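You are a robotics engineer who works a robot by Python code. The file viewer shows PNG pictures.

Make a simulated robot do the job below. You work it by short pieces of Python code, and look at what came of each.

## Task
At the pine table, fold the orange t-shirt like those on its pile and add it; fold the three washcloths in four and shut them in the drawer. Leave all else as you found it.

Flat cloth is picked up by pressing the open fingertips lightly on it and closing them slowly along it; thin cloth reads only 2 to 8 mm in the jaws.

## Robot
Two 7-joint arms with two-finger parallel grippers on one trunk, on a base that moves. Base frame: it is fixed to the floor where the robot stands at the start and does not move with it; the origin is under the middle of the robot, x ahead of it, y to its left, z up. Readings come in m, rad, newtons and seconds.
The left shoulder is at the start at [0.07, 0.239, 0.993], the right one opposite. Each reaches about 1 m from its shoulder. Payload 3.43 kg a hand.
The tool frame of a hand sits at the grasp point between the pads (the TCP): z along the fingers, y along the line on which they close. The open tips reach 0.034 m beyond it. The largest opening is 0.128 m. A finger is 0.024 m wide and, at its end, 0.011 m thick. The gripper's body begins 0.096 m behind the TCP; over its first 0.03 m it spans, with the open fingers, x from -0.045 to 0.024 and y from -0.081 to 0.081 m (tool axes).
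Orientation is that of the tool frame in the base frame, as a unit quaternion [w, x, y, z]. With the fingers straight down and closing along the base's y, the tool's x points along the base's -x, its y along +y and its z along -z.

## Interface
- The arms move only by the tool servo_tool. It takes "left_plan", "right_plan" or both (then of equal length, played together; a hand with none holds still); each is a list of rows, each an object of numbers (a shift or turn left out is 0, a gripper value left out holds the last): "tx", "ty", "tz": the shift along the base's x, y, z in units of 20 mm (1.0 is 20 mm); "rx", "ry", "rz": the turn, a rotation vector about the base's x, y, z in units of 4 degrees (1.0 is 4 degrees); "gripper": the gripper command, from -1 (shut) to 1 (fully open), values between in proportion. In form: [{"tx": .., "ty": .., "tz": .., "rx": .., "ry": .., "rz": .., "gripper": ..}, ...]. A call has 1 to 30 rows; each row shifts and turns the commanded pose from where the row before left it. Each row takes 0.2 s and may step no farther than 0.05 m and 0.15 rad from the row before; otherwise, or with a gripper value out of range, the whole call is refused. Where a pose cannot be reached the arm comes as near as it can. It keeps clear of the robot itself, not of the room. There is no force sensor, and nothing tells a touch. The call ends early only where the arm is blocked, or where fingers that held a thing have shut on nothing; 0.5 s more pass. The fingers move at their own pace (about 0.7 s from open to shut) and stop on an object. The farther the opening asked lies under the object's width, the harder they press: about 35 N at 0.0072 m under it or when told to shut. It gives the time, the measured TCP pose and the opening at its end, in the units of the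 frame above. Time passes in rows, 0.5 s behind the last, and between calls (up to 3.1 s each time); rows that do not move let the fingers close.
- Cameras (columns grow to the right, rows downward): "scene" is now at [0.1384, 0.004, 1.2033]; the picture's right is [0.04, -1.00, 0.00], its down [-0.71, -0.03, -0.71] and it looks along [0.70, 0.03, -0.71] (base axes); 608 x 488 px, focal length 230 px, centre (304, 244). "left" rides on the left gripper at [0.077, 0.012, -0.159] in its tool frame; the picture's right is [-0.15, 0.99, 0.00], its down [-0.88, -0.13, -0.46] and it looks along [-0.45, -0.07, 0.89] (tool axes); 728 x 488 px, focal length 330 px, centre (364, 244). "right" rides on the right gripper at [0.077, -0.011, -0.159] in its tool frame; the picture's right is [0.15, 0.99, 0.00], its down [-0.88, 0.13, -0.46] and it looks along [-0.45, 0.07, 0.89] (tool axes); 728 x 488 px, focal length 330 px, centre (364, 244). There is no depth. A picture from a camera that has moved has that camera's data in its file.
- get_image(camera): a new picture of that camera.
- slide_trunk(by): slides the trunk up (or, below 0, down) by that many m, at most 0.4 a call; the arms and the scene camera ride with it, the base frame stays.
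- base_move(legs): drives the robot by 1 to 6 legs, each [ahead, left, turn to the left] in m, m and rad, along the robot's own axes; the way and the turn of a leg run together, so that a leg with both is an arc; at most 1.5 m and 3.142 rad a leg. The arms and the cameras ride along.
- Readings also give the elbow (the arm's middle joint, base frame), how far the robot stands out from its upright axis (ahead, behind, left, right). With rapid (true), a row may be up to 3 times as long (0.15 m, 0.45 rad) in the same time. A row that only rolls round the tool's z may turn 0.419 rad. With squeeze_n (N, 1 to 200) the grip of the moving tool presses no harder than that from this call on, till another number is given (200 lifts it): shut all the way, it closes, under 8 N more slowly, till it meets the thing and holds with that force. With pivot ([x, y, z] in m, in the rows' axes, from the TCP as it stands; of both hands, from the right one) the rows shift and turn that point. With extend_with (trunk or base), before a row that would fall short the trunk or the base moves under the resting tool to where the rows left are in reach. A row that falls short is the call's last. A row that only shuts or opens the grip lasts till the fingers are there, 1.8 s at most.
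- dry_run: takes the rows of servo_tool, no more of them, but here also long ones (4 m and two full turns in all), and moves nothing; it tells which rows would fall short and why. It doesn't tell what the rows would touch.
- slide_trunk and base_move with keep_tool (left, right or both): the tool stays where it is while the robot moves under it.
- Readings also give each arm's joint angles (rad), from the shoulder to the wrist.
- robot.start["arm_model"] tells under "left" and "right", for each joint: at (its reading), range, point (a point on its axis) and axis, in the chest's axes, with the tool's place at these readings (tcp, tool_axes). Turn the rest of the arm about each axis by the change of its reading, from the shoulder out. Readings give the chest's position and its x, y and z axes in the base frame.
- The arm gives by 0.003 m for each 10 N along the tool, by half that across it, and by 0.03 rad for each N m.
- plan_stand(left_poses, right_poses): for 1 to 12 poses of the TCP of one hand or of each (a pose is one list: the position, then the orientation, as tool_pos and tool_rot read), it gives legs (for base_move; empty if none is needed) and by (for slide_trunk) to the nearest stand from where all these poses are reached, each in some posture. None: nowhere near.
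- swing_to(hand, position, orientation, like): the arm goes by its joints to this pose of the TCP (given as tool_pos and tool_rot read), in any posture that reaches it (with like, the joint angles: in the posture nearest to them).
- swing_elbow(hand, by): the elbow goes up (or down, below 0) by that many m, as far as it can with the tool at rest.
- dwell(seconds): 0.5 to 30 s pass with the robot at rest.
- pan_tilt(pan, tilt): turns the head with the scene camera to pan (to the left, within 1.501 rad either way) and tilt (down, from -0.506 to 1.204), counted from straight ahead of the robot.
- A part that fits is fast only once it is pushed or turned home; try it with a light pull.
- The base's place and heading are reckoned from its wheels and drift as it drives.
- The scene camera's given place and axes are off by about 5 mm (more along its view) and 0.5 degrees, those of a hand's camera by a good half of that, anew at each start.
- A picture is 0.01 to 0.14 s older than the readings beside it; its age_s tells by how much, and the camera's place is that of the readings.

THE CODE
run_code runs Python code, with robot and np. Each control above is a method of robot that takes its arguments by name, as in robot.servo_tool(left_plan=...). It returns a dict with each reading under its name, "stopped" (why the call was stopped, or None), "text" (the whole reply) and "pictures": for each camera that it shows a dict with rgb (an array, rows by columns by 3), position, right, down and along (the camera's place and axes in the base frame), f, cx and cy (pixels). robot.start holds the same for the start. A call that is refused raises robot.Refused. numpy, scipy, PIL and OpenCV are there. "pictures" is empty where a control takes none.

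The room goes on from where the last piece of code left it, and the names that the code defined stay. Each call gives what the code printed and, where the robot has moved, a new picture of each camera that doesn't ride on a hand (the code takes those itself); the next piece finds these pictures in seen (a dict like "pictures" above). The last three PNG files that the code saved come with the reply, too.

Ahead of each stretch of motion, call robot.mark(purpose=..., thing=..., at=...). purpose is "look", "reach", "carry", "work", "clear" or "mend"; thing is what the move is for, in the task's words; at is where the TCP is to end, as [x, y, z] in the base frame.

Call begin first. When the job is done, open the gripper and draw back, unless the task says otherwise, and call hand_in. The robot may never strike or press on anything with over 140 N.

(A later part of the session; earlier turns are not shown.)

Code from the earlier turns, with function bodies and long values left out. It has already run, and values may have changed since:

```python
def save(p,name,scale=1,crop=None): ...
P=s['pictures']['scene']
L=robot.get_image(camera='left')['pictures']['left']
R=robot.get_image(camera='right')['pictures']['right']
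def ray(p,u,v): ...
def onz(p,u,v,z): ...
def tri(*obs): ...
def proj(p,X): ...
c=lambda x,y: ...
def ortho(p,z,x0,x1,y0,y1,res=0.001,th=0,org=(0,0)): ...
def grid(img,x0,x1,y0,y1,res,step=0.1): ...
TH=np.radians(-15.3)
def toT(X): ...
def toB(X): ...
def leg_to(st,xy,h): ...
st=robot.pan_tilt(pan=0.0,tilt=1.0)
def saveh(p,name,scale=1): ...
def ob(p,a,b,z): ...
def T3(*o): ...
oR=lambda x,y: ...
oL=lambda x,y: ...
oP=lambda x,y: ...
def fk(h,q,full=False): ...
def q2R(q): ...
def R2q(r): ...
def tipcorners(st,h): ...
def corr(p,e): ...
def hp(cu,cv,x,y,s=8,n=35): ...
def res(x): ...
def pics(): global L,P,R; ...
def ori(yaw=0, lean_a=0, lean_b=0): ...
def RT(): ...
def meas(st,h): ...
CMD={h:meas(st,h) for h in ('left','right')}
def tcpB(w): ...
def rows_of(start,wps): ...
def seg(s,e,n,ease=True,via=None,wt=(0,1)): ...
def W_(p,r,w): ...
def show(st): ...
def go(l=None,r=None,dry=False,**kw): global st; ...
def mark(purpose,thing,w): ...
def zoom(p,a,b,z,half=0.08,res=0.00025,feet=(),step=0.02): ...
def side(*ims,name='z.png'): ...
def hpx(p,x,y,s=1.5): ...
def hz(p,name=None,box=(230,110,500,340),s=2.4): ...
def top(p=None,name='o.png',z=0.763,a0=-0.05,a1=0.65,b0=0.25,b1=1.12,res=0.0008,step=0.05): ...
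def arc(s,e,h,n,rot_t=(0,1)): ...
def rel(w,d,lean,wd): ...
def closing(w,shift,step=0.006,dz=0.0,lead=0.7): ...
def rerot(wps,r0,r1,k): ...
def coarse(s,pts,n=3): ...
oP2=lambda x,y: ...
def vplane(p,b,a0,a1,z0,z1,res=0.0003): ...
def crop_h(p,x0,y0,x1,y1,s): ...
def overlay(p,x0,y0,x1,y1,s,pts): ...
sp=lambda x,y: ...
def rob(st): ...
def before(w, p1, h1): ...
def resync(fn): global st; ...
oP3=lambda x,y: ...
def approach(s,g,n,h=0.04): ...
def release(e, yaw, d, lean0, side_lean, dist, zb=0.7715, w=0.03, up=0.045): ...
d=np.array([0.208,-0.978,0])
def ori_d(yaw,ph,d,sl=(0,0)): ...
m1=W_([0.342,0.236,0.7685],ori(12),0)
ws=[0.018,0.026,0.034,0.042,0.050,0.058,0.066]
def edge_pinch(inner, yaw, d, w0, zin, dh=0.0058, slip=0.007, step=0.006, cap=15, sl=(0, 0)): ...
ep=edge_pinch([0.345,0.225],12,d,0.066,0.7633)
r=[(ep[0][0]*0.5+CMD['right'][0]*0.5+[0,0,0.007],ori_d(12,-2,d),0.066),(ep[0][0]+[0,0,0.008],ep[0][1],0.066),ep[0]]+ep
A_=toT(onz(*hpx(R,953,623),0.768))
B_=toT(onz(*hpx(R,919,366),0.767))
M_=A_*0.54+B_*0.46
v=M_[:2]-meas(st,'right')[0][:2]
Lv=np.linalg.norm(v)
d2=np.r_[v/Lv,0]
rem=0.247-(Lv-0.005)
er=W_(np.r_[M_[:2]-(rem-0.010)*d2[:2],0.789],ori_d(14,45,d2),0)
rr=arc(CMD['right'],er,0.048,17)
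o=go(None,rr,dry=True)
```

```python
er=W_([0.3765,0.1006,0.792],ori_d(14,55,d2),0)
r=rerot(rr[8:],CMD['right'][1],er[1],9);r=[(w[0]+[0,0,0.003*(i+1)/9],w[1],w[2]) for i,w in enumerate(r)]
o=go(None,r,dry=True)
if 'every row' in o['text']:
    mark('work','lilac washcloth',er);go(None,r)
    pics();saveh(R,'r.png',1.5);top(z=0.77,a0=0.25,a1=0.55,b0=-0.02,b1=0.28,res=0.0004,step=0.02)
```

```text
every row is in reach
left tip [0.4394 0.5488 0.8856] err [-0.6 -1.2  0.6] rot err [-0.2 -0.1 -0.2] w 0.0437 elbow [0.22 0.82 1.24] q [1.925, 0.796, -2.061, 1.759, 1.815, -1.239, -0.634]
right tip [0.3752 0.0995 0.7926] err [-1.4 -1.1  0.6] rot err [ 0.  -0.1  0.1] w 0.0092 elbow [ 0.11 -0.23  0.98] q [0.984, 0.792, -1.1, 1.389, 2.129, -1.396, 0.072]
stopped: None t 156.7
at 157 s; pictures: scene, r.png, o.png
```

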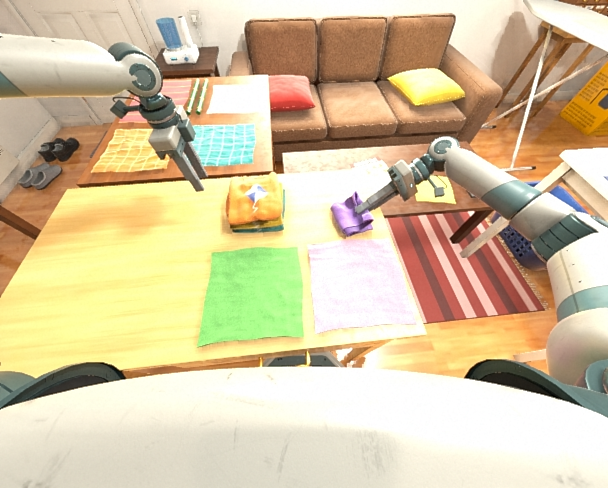

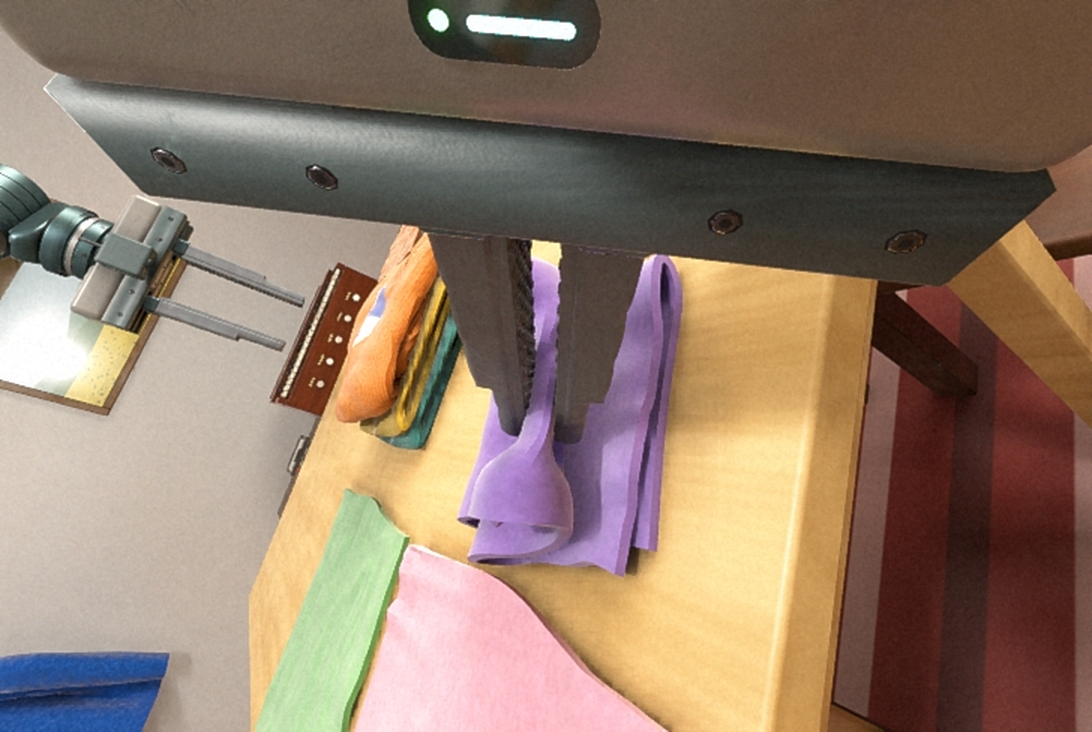

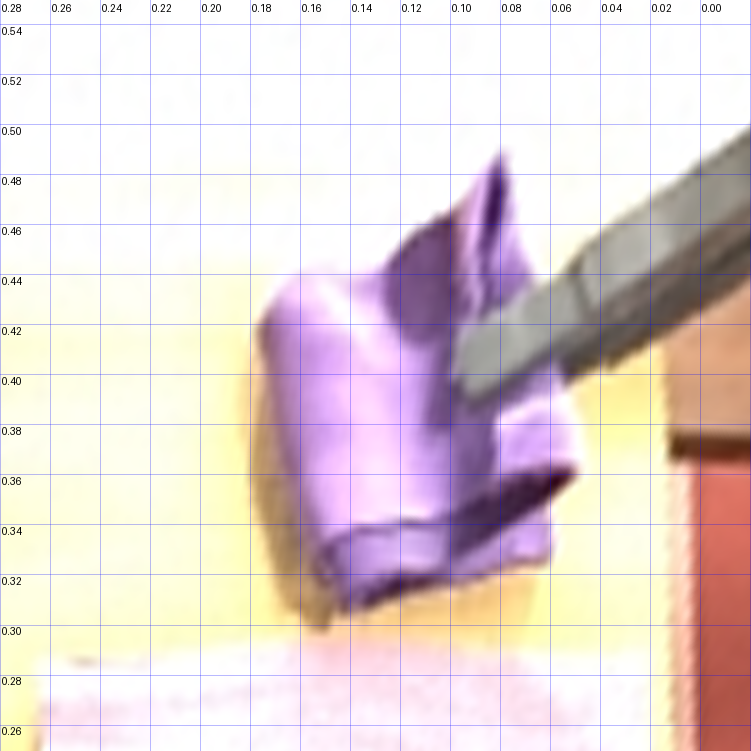

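```python
def release2(e,yaw,d,lean0,dist,zb,w=0.03,sl=(0,0),lean1=15,up=0.04,n=7):
    d=np.array(d,float);o=lambda ph: ori_d(yaw,ph,d,sl)
    s=np.sin(np.radians(lean0));c_=np.cos(np.radians(lean0))
    e1=(e[0]+(w-0.008)/2*(np.array([0,0,s])-d*c_)*0.8,o(lean0),w)
    out=seg(e,e1,2,ease=False,wt=(0,0.9))
    e2=(np.r_[e[0][:2]+dist*d[:2],zb],o(lean1),w)
    out+=seg(e1,e2,n,ease=False)
    e3=(e2[0]+0.012*d+[0,0,up],o(max(lean1-15,0)),w)
    return out+seg(e2,e3,3)
r=release2(er,14,d2,55,0.075,0.783)
o=go(None,r,dry=True)
if 'every row' in o['text']:
    mark('clear','lilac washcloth',r[-1]);go(None,r)
    pics();saveh(R,'r.png',1.5);top(z=0.77,a0=0.25,a1=0.55,b0=-0.02,b1=0.28,res=0.0004,step=0.02)
```

```text
every row is in reach
left tip [0.4396 0.549  0.8855] err [-0.4 -1.   0.5] rot err [-0.2 -0.1 -0.2] w 0.0437 elbow [0.22 0.82 1.24] q [1.925, 0.796, -2.061, 1.759, 1.817, -1.241, -0.634]
right tip [0.3971 0.0155 0.8239] err [-1.  -0.9  0.9] rot err [-0.1  0.1 -0.1] w 0.0302 elbow [ 0.16 -0.22  1.08] q [1.361, 0.778, -1.388, 1.759, 1.428, -1.632, 0.644]
stopped: None t 159.5
at 160 s; pictures: scene, r.png, o.png
```

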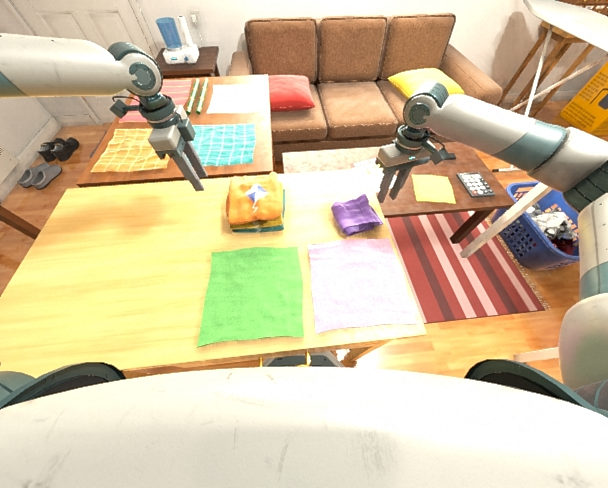

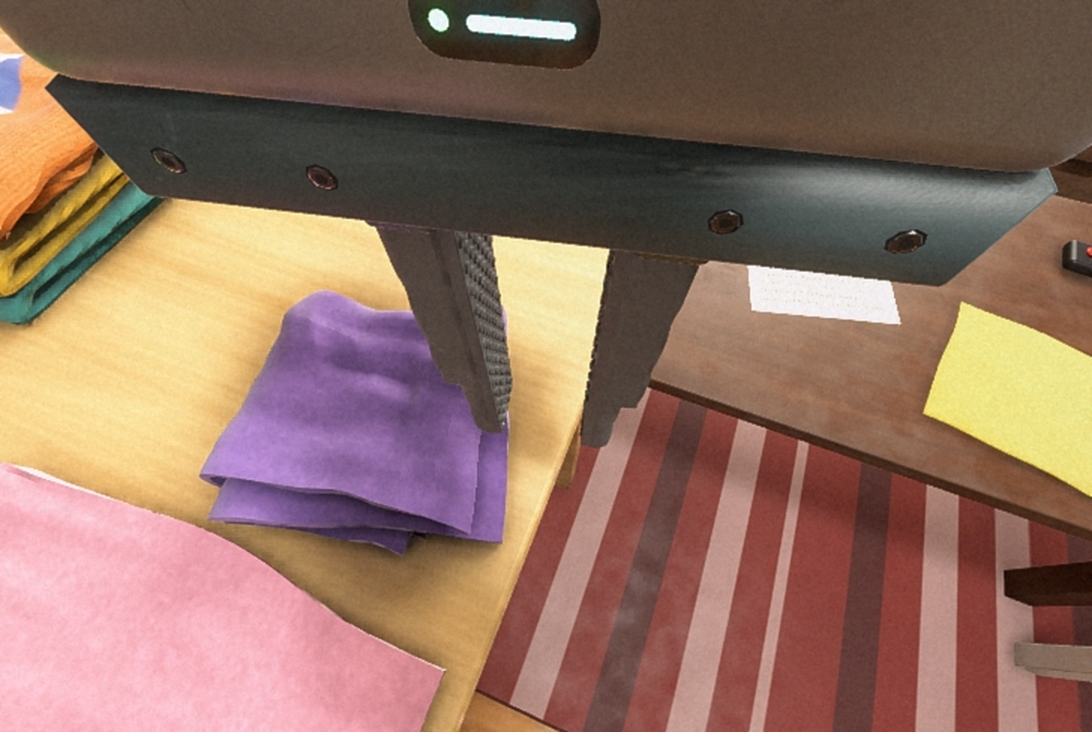

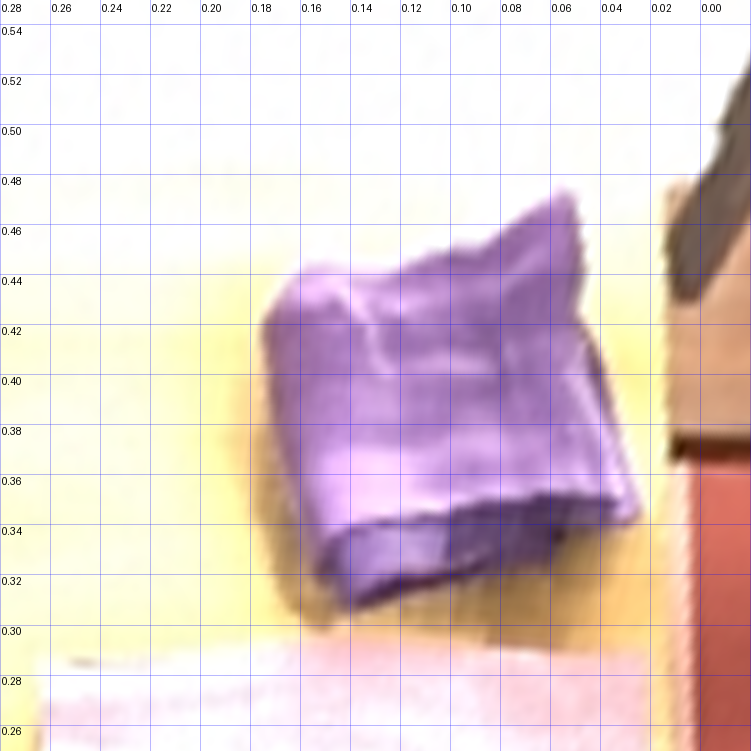

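```python
SB=np.array([-0.44,0.29])
mark('reach','green washcloth',W_([0.255,0.325,0.7598],ori(90,0,-4),0.044))
resync(lambda: robot.slide_trunk(by=0.10))
resync(lambda: robot.base_move(legs=[leg_to(st,toB(SB),TH)]))
pics();saveh(L,'l.png',1.5);saveh(R,'r.png',1.5);top(z=0.763,a0=-0.15,a1=0.6,b0=-0.1,b1=0.7)
```

```text
robot [-0.1962  0.3205] -4.180565034447989
left tip [0.4399 0.5492 0.9846] err [-0.4 -1.   0.5] rot err [0. 0. 0.] w 0.0437 elbow [0.22 0.82 1.34] q [1.929, 0.794, -2.066, 1.761, 1.817, -1.236, -0.634]
right tip [0.3975 0.0155 0.9225] err [-1.  -0.9  0.9] rot err [0. 0. 0.] w 0.0302 elbow [ 0.16 -0.22  1.18] q [1.368, 0.78, -1.403, 1.759, 1.433, -1.62, 0.644]
stopped: None t 161.3
robot [-0.4402  0.2955] -0.05526890950606096
left tip [0.1776 0.5697 0.9846] err [-0.4 -1.   0.5] rot err [0. 0. 0.] w 0.0437 elbow [-0.06  0.82  1.34] q [1.927, 0.794, -2.065, 1.759, 1.819, -1.236, -0.635]
right tip [0.1765 0.0348 0.9228] err [-1.  -0.9  0.9] rot err [0. 0. 0.] w 0.0302 elbow [-0.05 -0.22  1.18] q [1.37, 0.78, -1.403, 1.759, 1.433, -1.621, 0.644]
stopped: None t 163.9
at 164 s; pictures: scene, l.png, r.png, o.png
```

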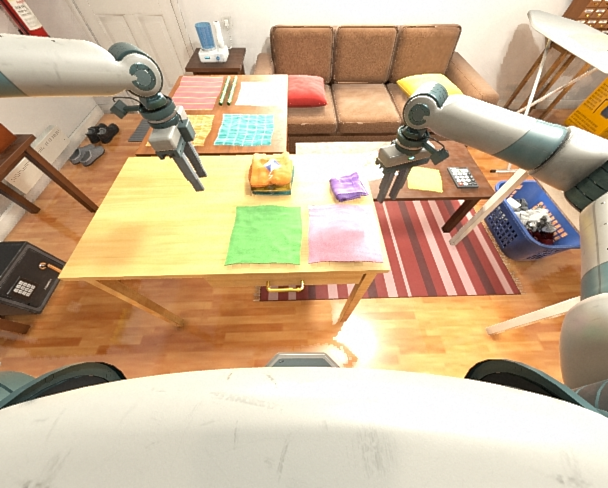

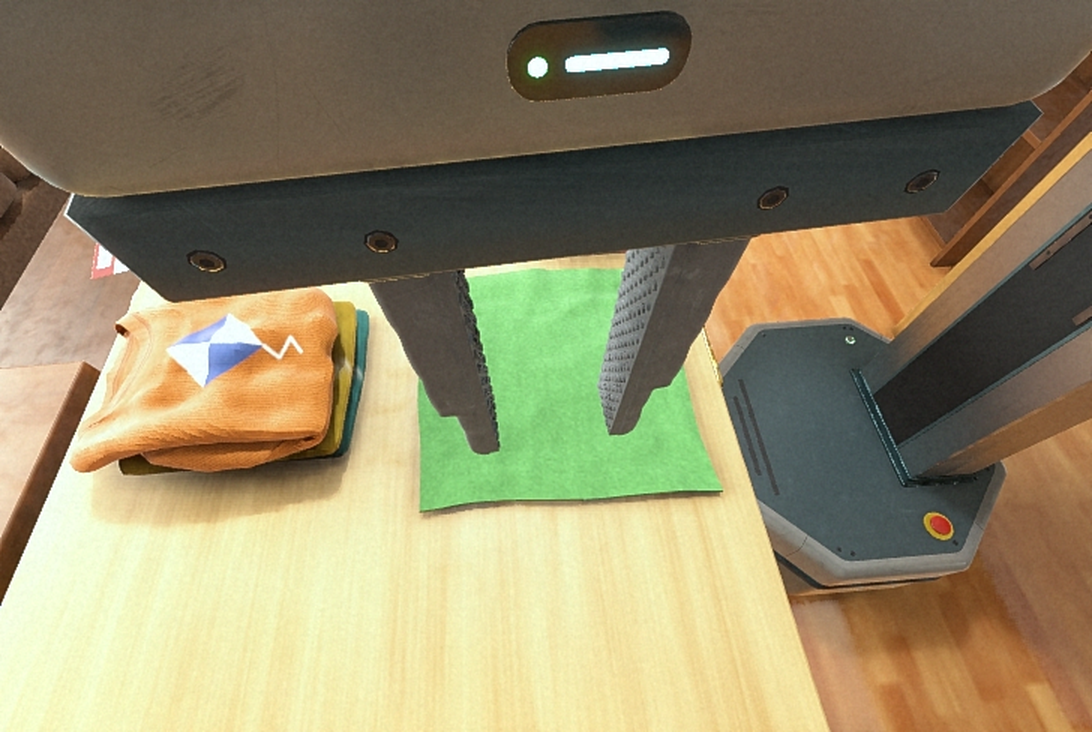

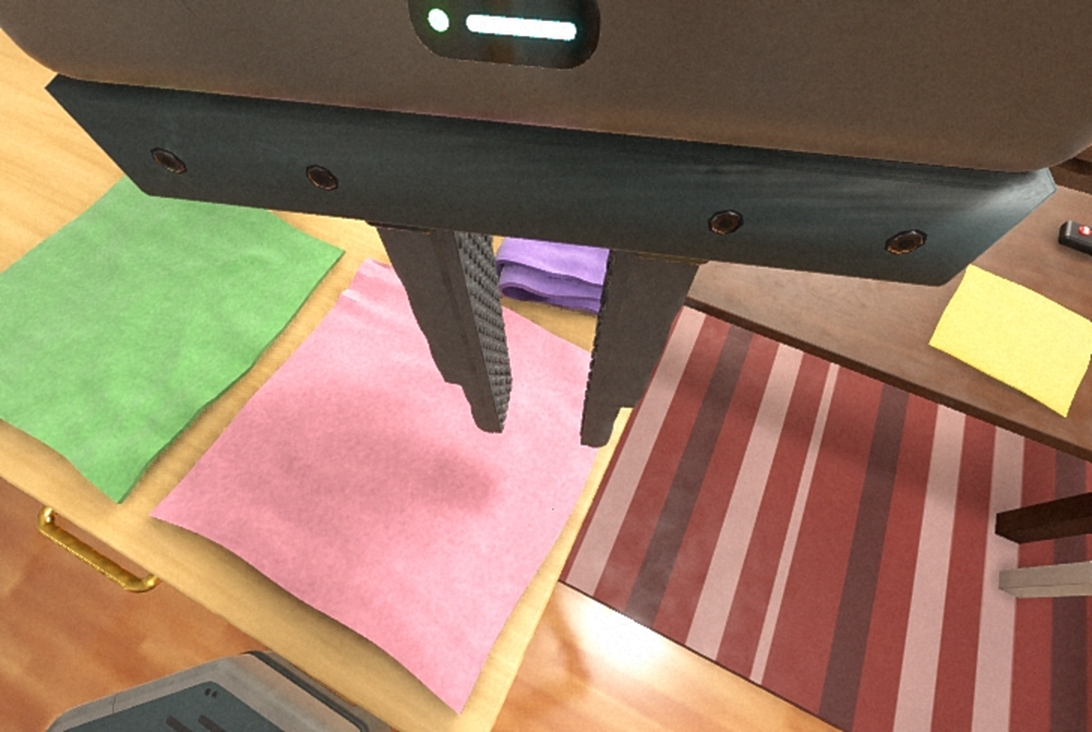

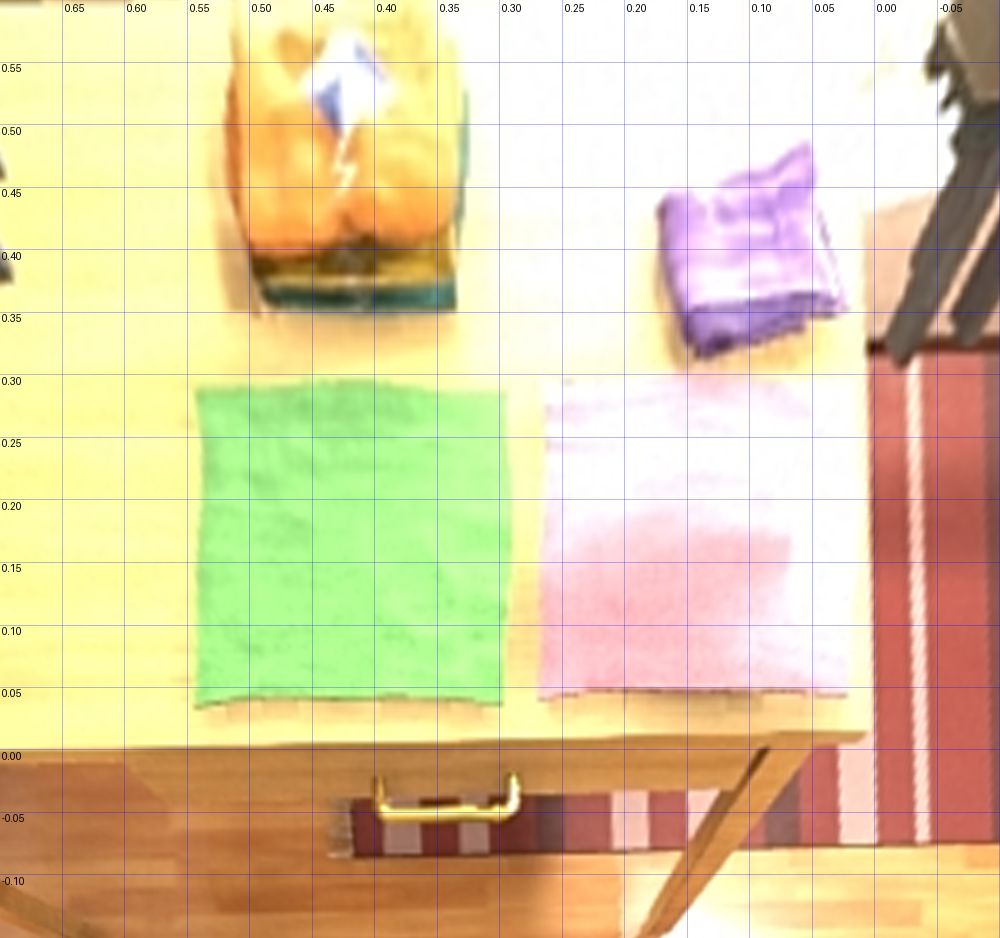

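```python
for n_,p,q in (('g fl',L,(420,511)),('g nl',L,(723,490)),('g fr',R,(345,250)),('g nr',R,(119,502)),('p fl',R,(365,258)),('p nl',R,(151,516)),('p nr',R,(459,713))): print(n_,toT(onz(*hpx(p,*q),0.763)))
oP4=lambda x,y: ob(P,0.6-y*0.0008,0.7-x*0.0008,0.763)
print('handle L',T3(hpx(R,45,528),oP4(384,810)),'handle R',T3(hpx(R,141,587),oP4(510,808)))
gl=W_([0.2545,0.505,0.7595],ori(-90,0,4),0.044);gr=W_([0.2535,0.331,0.7595],ori(90,0,-4),0.044)
side(zoom(L,0.25,0.48,0.763,feet=[gl]),zoom(R,0.25,0.34,0.763,feet=[gr]))
el=W_([0.083,0.506,0.782],ori(-90,-45,4),0);er=W_([0.085,0.333,0.782],ori(90,-45,-4),0)
go(coarse(CMD['left'],[gl],4)+arc(gl,el,0.06,12),coarse(CMD['right'],[gr],4)+arc(gr,er,0.06,12),dry=True)
```

```text
g fl [0.2828 0.5422 0.763 ]
g nl [0.0311 0.5426 0.763 ]
g fr [0.2896 0.293  0.763 ]
g nr [0.0394 0.2954 0.763 ]
p fl [0.2904 0.2717 0.763 ]
p nl [0.0426 0.2685 0.763 ]
p nr [0.0425 0.0226 0.763 ]
handle L (array([-0.0184,  0.4034,  0.6825]), array([0.0025, 0.0025])) handle R (array([-0.0155,  0.2925,  0.6857]), array([0.0003, 0.0003]))
every row is in reach
at 164 s; pictures: scene, z.png
```

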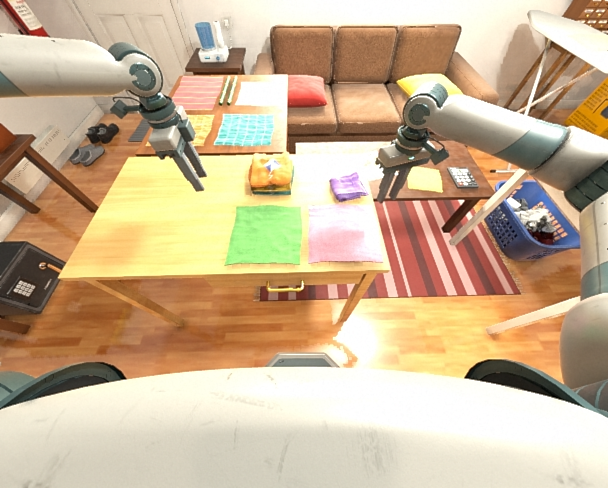

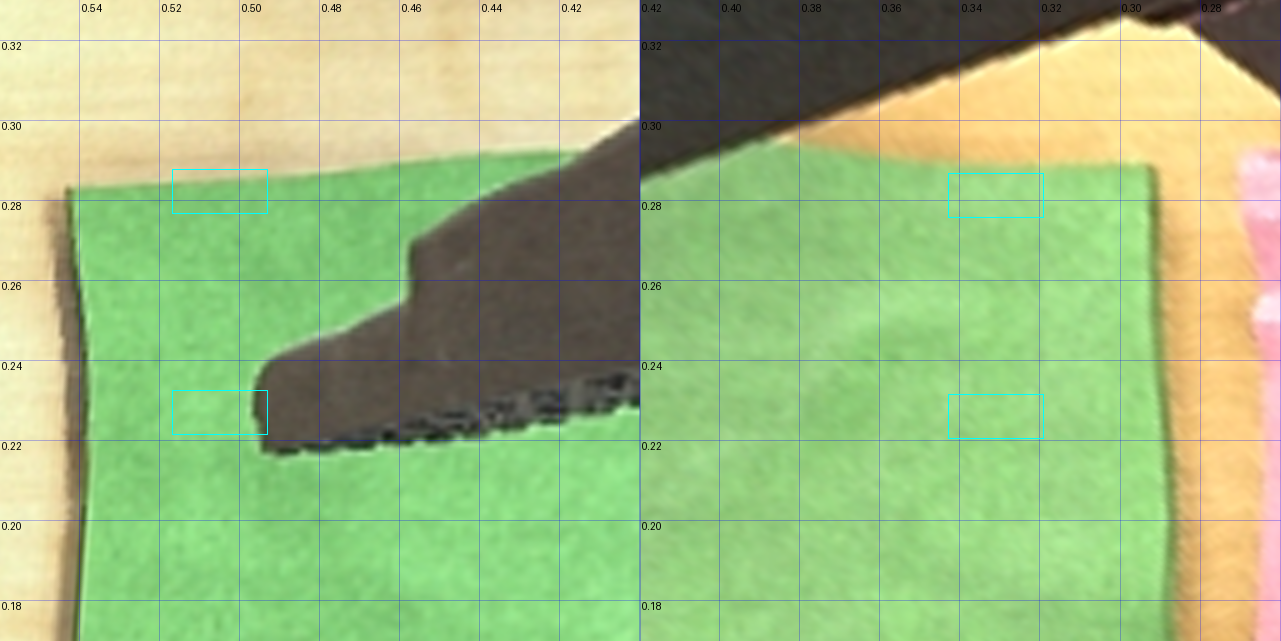

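```python
gl=W_([0.255,0.506,0.7595],ori(-90,0,4),0.044);gr=W_([0.257,0.330,0.7595],ori(90,0,-4),0.044)
l=approach(CMD['left'],gl,15);r=rerot(seg(CMD['right'],gr,15,via=[[0.22,0.2,0.90],[0.257,0.33,0.85],[0.257,0.33,0.80]],wt=(0,0.6)),CMD['right'][1],gr[1],12)
l+=[gl]+closing(gl,[-0.015,0,0],step=0.005,lead=0.4);r+=[gr]+closing(gr,[-0.015,0,0],step=0.005,lead=0.4)
print(len(l),max(np.linalg.norm([x['tx'],x['ty'],x['tz']])*0.02 for x in rows_of(CMD['right'],r)))
o=go(l,r,dry=True)
if 'every row' in o['text']:
    mark('reach','green washcloth',gr);go(l,r)
    pics();side(hz(L),hz(R));side(top(L,None,z=0.763,a0=0.0,a1=0.32,b0=0.38,b1=0.6,res=0.0005,step=0.02),top(R,None,z=0.763,a0=0.0,a1=0.32,b0=0.24,b1=0.46,res=0.0005,step=0.02),name='o.png')
```

```text
26 0.03998605793725031
every row is in reach
left tip [0.2406 0.5056 0.7638] err [ 0.6 -0.4  4.3] rot err [-0.1 -0.2 -0.1] w 0.0043 elbow [0.02 0.72 1.21] q [1.52, 0.506, -2.091, 1.354, 1.7, -0.974, -0.763]
right tip [0.2419 0.3302 0.7639] err [-0.1  0.2  4.4] rot err [ 0.  -0.2 -0. ] w 0.0057 elbow [0.04 0.05 1.1 ] q [1.232, 0.099, -1.553, 1.094, 1.307, -1.339, -0.557]
stopped: None t 169.3
at 169 s; pictures: scene, z.png, o.png
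```

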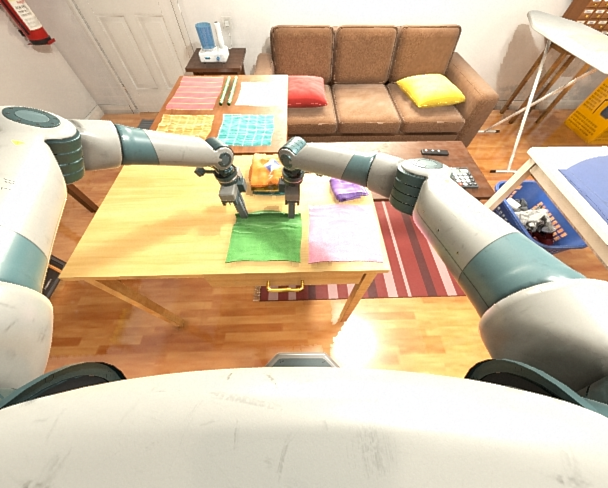

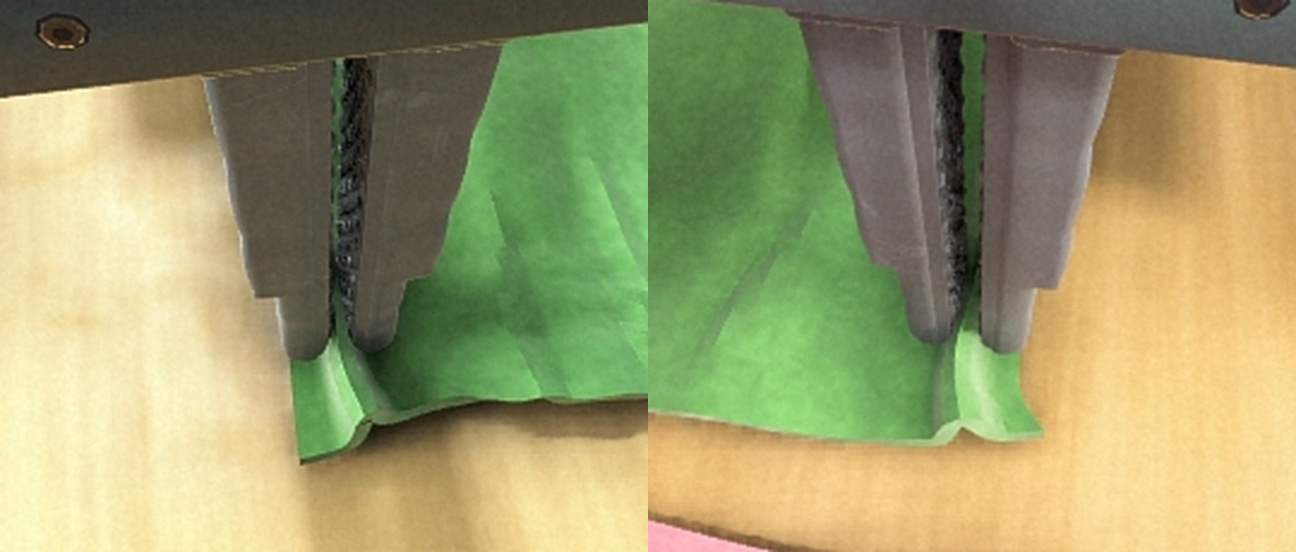

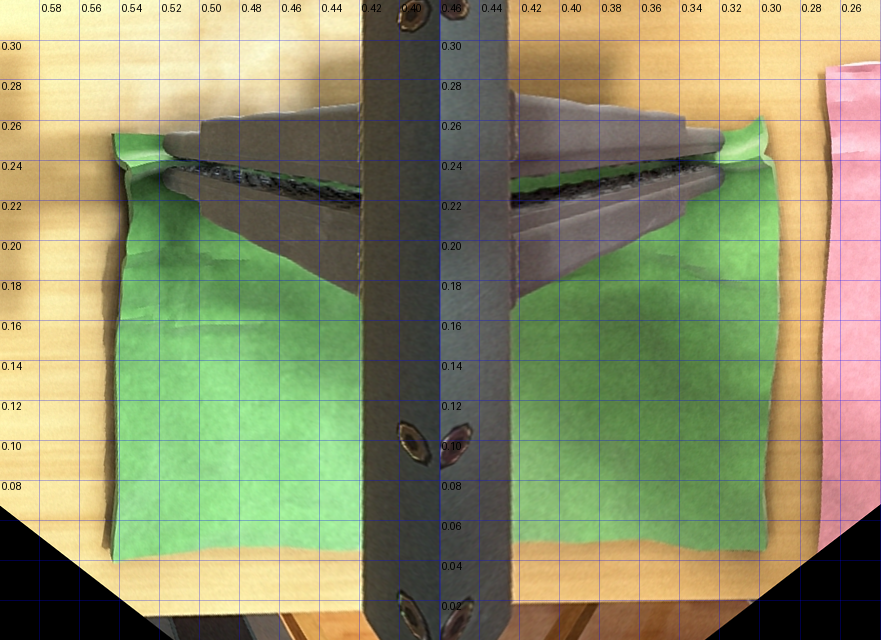

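```python
el=W_([0.090,0.507,0.781],ori(-90,-48,4),0);er=W_([0.094,0.332,0.781],ori(90,-48,-4),0)
l=arc(CMD['left'],el,0.056,16)+[el]+release2(el,-90,[-1,0,0],48,0.072,0.777,sl=(0,4),lean1=12);r=arc(CMD['right'],er,0.056,16)+[er]+release2(er,90,[-1,0,0],48,0.072,0.777,sl=(0,-4),lean1=12)
o=go(l,r,dry=True)
if 'every row' in o['text']:
    mark('work','green washcloth',er);go(l[:17],r[:17])
    mark('clear','green washcloth',r[-1]);go(l[17:],r[17:])
    pics();saveh(L,'l.png',1.5);saveh(R,'r.png',1.5);side(top(L,None,z=0.767,a0=-0.04,a1=0.24,b0=0.36,b1=0.6,res=0.0004,step=0.02),top(R,None,z=0.767,a0=-0.04,a1=0.24,b0=0.24,b1=0.48,res=0.0004,step=0.02),name='o.png')
```

```text
every row is in reach
left tip [0.0884 0.5068 0.7818] err [-1.6 -0.2  0.8] rot err [-0.2 -0.1 -0. ] w 0.0041 elbow [-0.08  0.82  1.11] q [1.204, 0.808, -2.166, 2.311, -0.113, -1.388, 0.442]
right tip [0.0917 0.3323 0.7827] err [-2.3  0.3  1.7] rot err [0.1 0.2 0.3] w 0.0053 elbow [0.01 0.01 1.04] q [1.107, 0.185, -1.965, 2.053, 0.155, -1.716, 0.454]
stopped: None t 173.5
left tip [0.0044 0.5077 0.8184] err [-1.6  0.7  1.4] rot err [-0.   0.2  0.2] w 0.0301 elbow [-0.05  0.82  1.25] q [1.651, 0.791, -2.185, 2.239, 1.255, -1.033, -0.065]
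right tip [0.0086 0.3322 0.8187] err [-1.4  0.2  1.7] rot err [ 0.3 -0.1  0.1] w 0.0302 elbow [ 0.02 -0.03  1.09] q [1.196, 0.267, -1.587, 1.99, 1.176, -1.538, 0.147]
stopped: None t 176.5
at 177 s; pictures: scene, l.png, r.png, o.png
```

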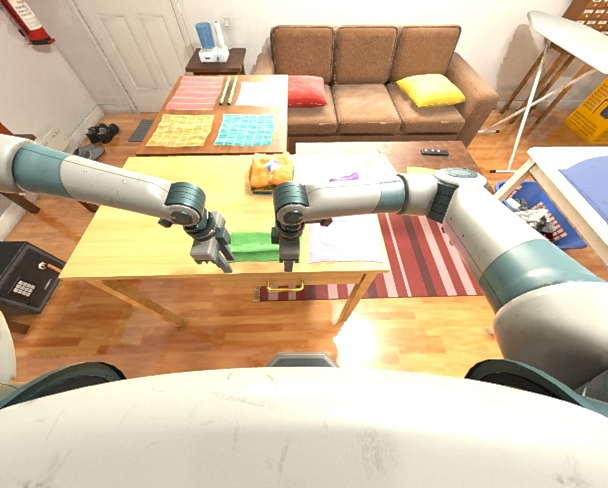

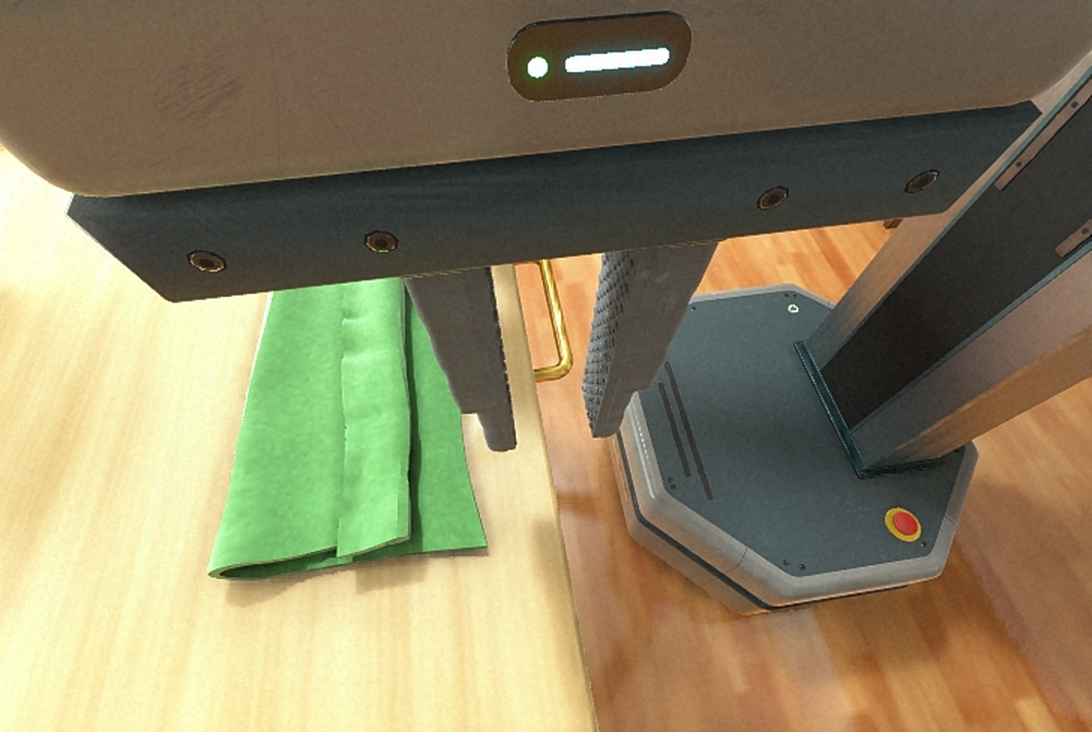

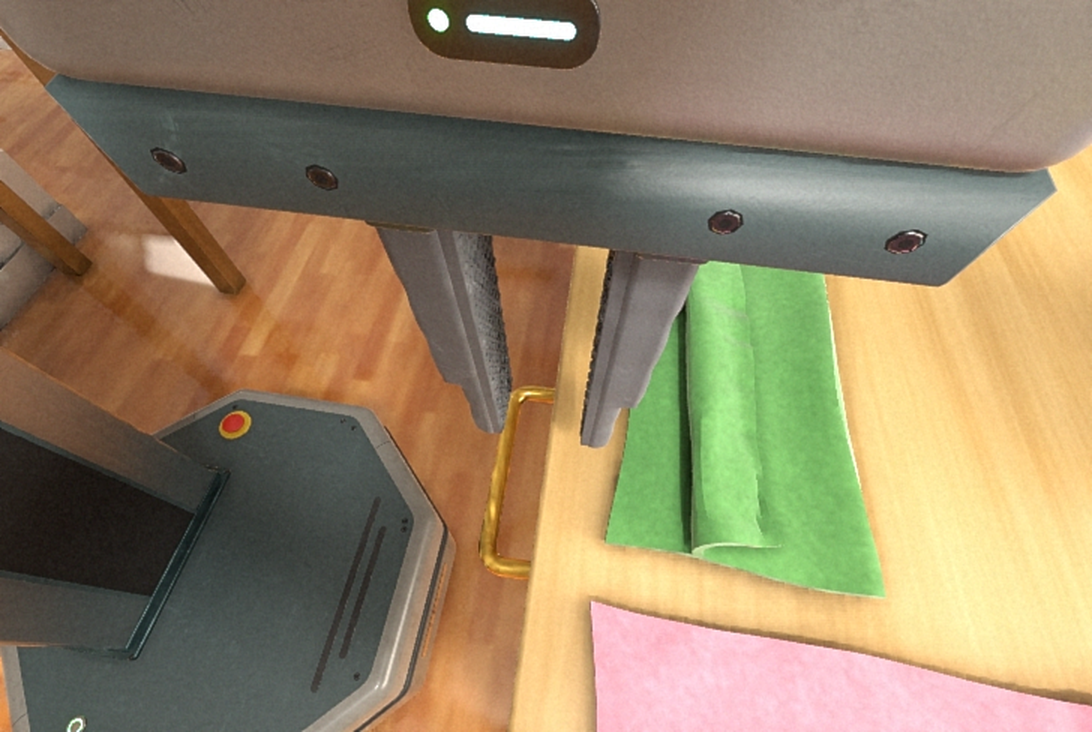

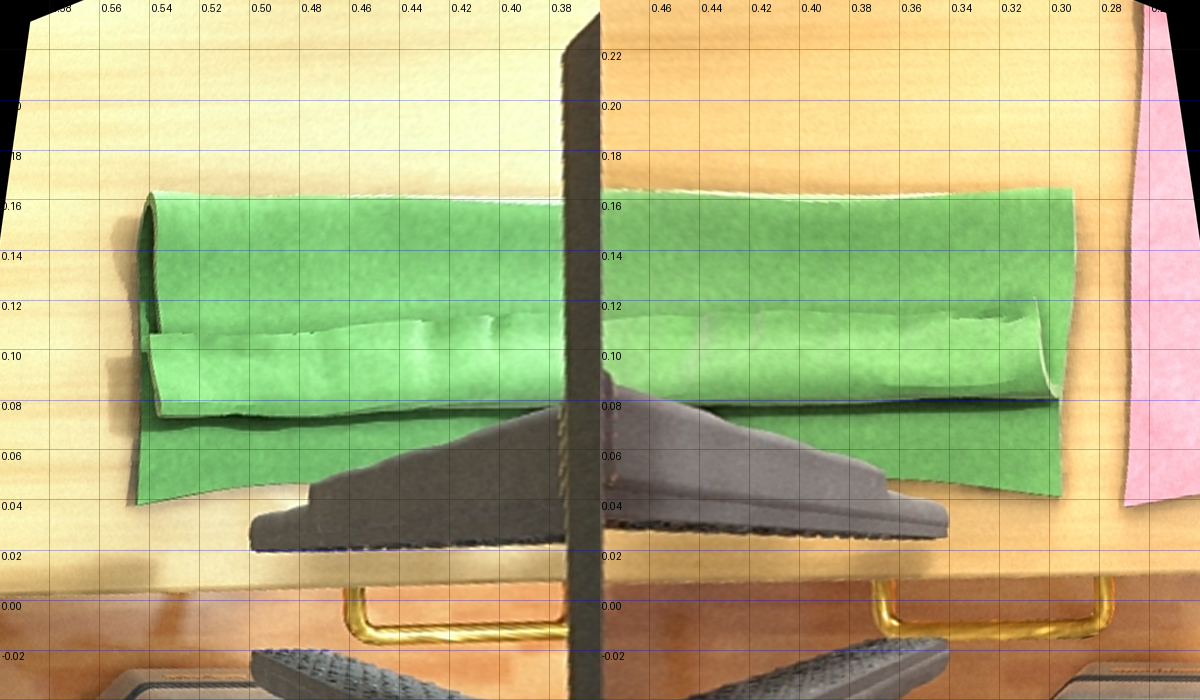

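```python
def spread(pin,yaw,d,w1,zpin,sl=(0,0),dh=0.0028,w0=0.013,n=9):
    # pin: xy of the pinning pad's edge; the other finger sweeps along d, dh higher
    d=np.array(d,float);out=[]
    for w in np.linspace(w0,w1,n+1):
        ph=np.arcsin(dh/(w+0.008))
        out.append((np.r_[np.array(pin)+d[:2]*w/2,zpin+(w/2+0.004)*np.sin(ph)],ori_d(yaw,-np.degrees(ph),d,sl),float(w)))
    return out
sl_=spread([0.140,0.505],-90,[-1,0,0],0.094,0.7645,(0,2));sr_=spread([0.143,0.334],90,[-1,0,0],0.094,0.7645,(0,-2))
def up(w,h,n=3,dw=None): return seg(w,(w[0]+[0,0,h],w[1],w[2] if dw is None else dw),n)
l=approach(CMD['left'],sl_[0],9,0.035)+sl_+[sl_[-1]]+up(sl_[-1],0.05,4);r=approach(CMD['right'],sr_[0],9,0.035)+sr_+[sr_[-1]]+up(sr_[-1],0.05,4)
o=go(l,r,dry=True)
if 'every row' in o['text']:
    mark('mend','green washcloth',sr_[-1]);go(l,r)
    pics();saveh(L,'l.png',1.5);saveh(R,'r.png',1.5);side(top(L,None,z=0.767,a0=-0.04,a1=0.24,b0=0.36,b1=0.6,res=0.0004,step=0.02),top(R,None,z=0.767,a0=-0.04,a1=0.24,b0=0.24,b1=0.48,res=0.0004,step=0.02),name='o.png')
```

```text
every row is in reach
left tip [0.0915 0.5054 0.8169] err [-1.5  0.4  1. ] rot err [ 0.1  0.  -0.1] w 0.0935 elbow [-0.02  0.78  1.26] q [1.676, 0.675, -2.173, 1.948, 1.478, -1.018, -0.312]
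right tip [0.0945 0.3333 0.8173] err [-1.5 -0.7  1.4] rot err [ 0.4  0.1 -0.2] w 0.0937 elbow [ 0.03 -0.01  1.11] q [1.246, 0.229, -1.564, 1.696, 1.278, -1.504, -0.094]
stopped: None t 182.0
at 182 s; pictures: scene, l.png, r.png, o.png
```

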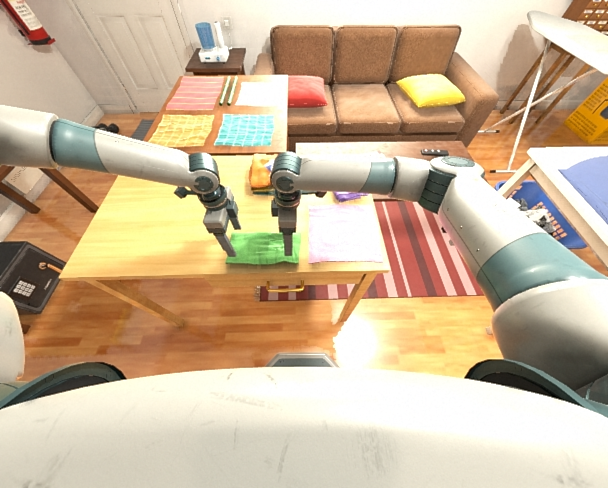

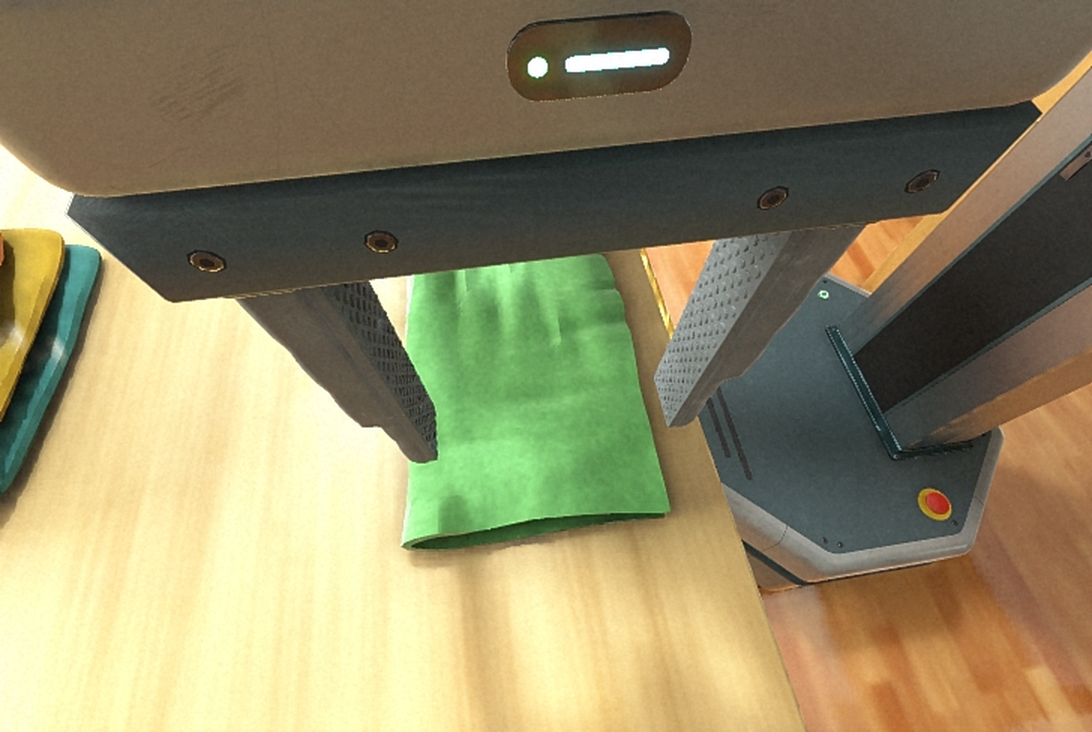

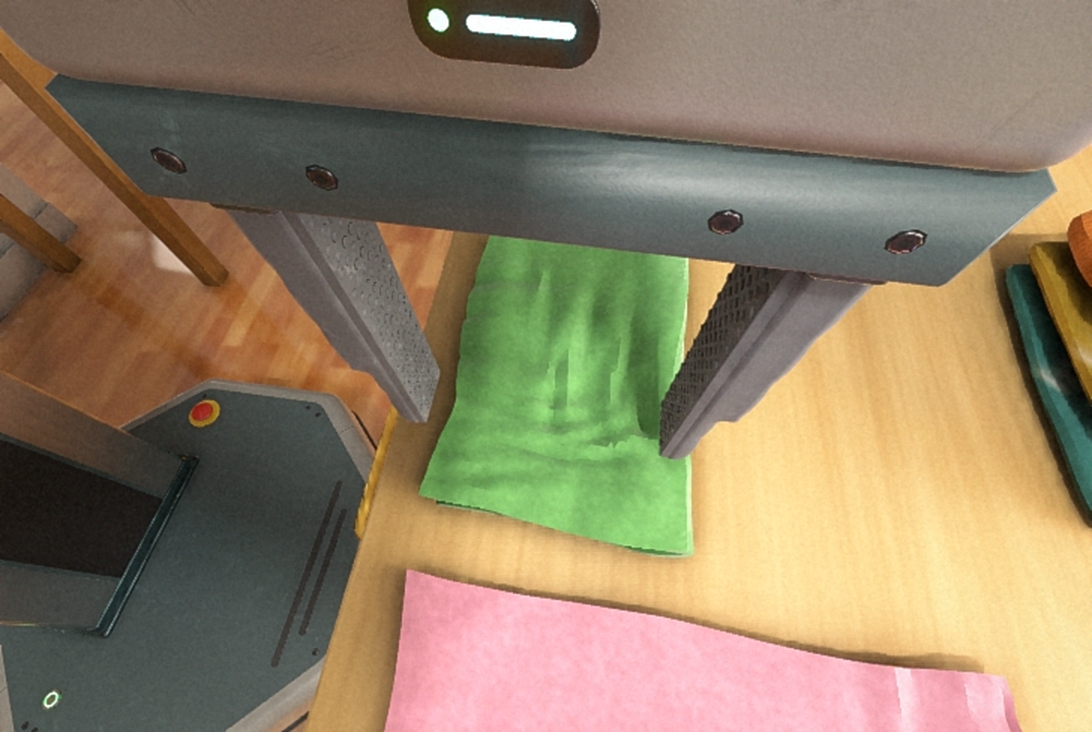

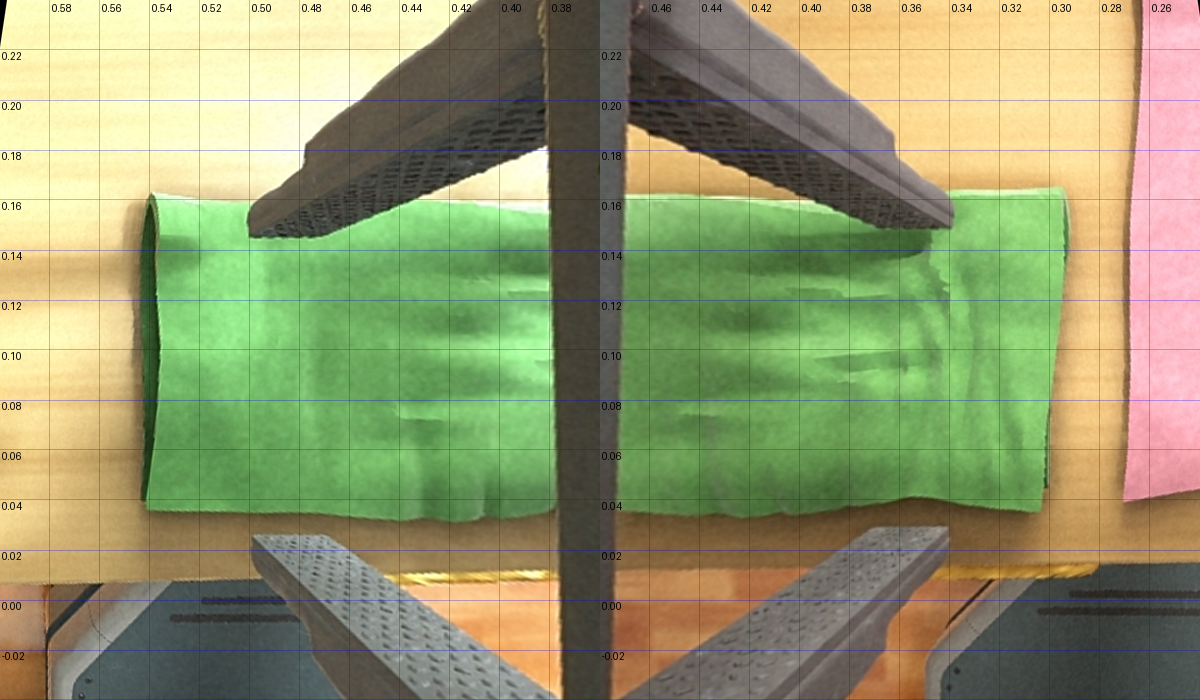

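```python
dL=np.array([0,1.0,0])
ep=edge_pinch([0.096,0.356],0,dL,0.062,0.7633,slip=0.005)
l=[CMD['left']]*2+rerot(seg(CMD['left'],ep[0],15,via=[[0.094,0.40,0.83],[0.096,0.325,0.825],[0.096,0.325,0.80]],wt=(0,0.6)),CMD['left'][1],ep[0][1],13)+ep
rw=W_([0.262,0.058,0.825],ori(90,0,-4),0.036)
r=seg(CMD['right'],rw,11,via=[[0.14,0.2,0.84]])
print(len(l))
o=go(l,r,dry=True)
if 'every row' in o['text']:
    mark('reach','green washcloth',ep[-1]);go(l,r)
    pics();saveh(L,'l.png',1.5);top(L,z=0.767,a0=-0.02,a1=0.22,b0=0.26,b1=0.6,res=0.0004,step=0.02)
```

```text
29
every row is in reach
left tip [0.0952 0.3428 0.7657] err [-0.8 -2.4  3.9] rot err [-0.   0.   0.2] w 0.0087 elbow [0.06 0.56 1.2 ] q [1.511, 0.134, -2.098, 1.653, 1.45, -1.306, 1.571]
right tip [0.2605 0.057  0.8262] err [-1.5 -1.   1.2] rot err [ 0.4 -0.1  0. ] w 0.0356 elbow [-0.01 -0.16  1.14] q [1.295, 0.611, -1.48, 1.349, 1.419, -1.4, -0.836]
stopped: None t 188.7
at 189 s; pictures: scene, l.png, o.png
```

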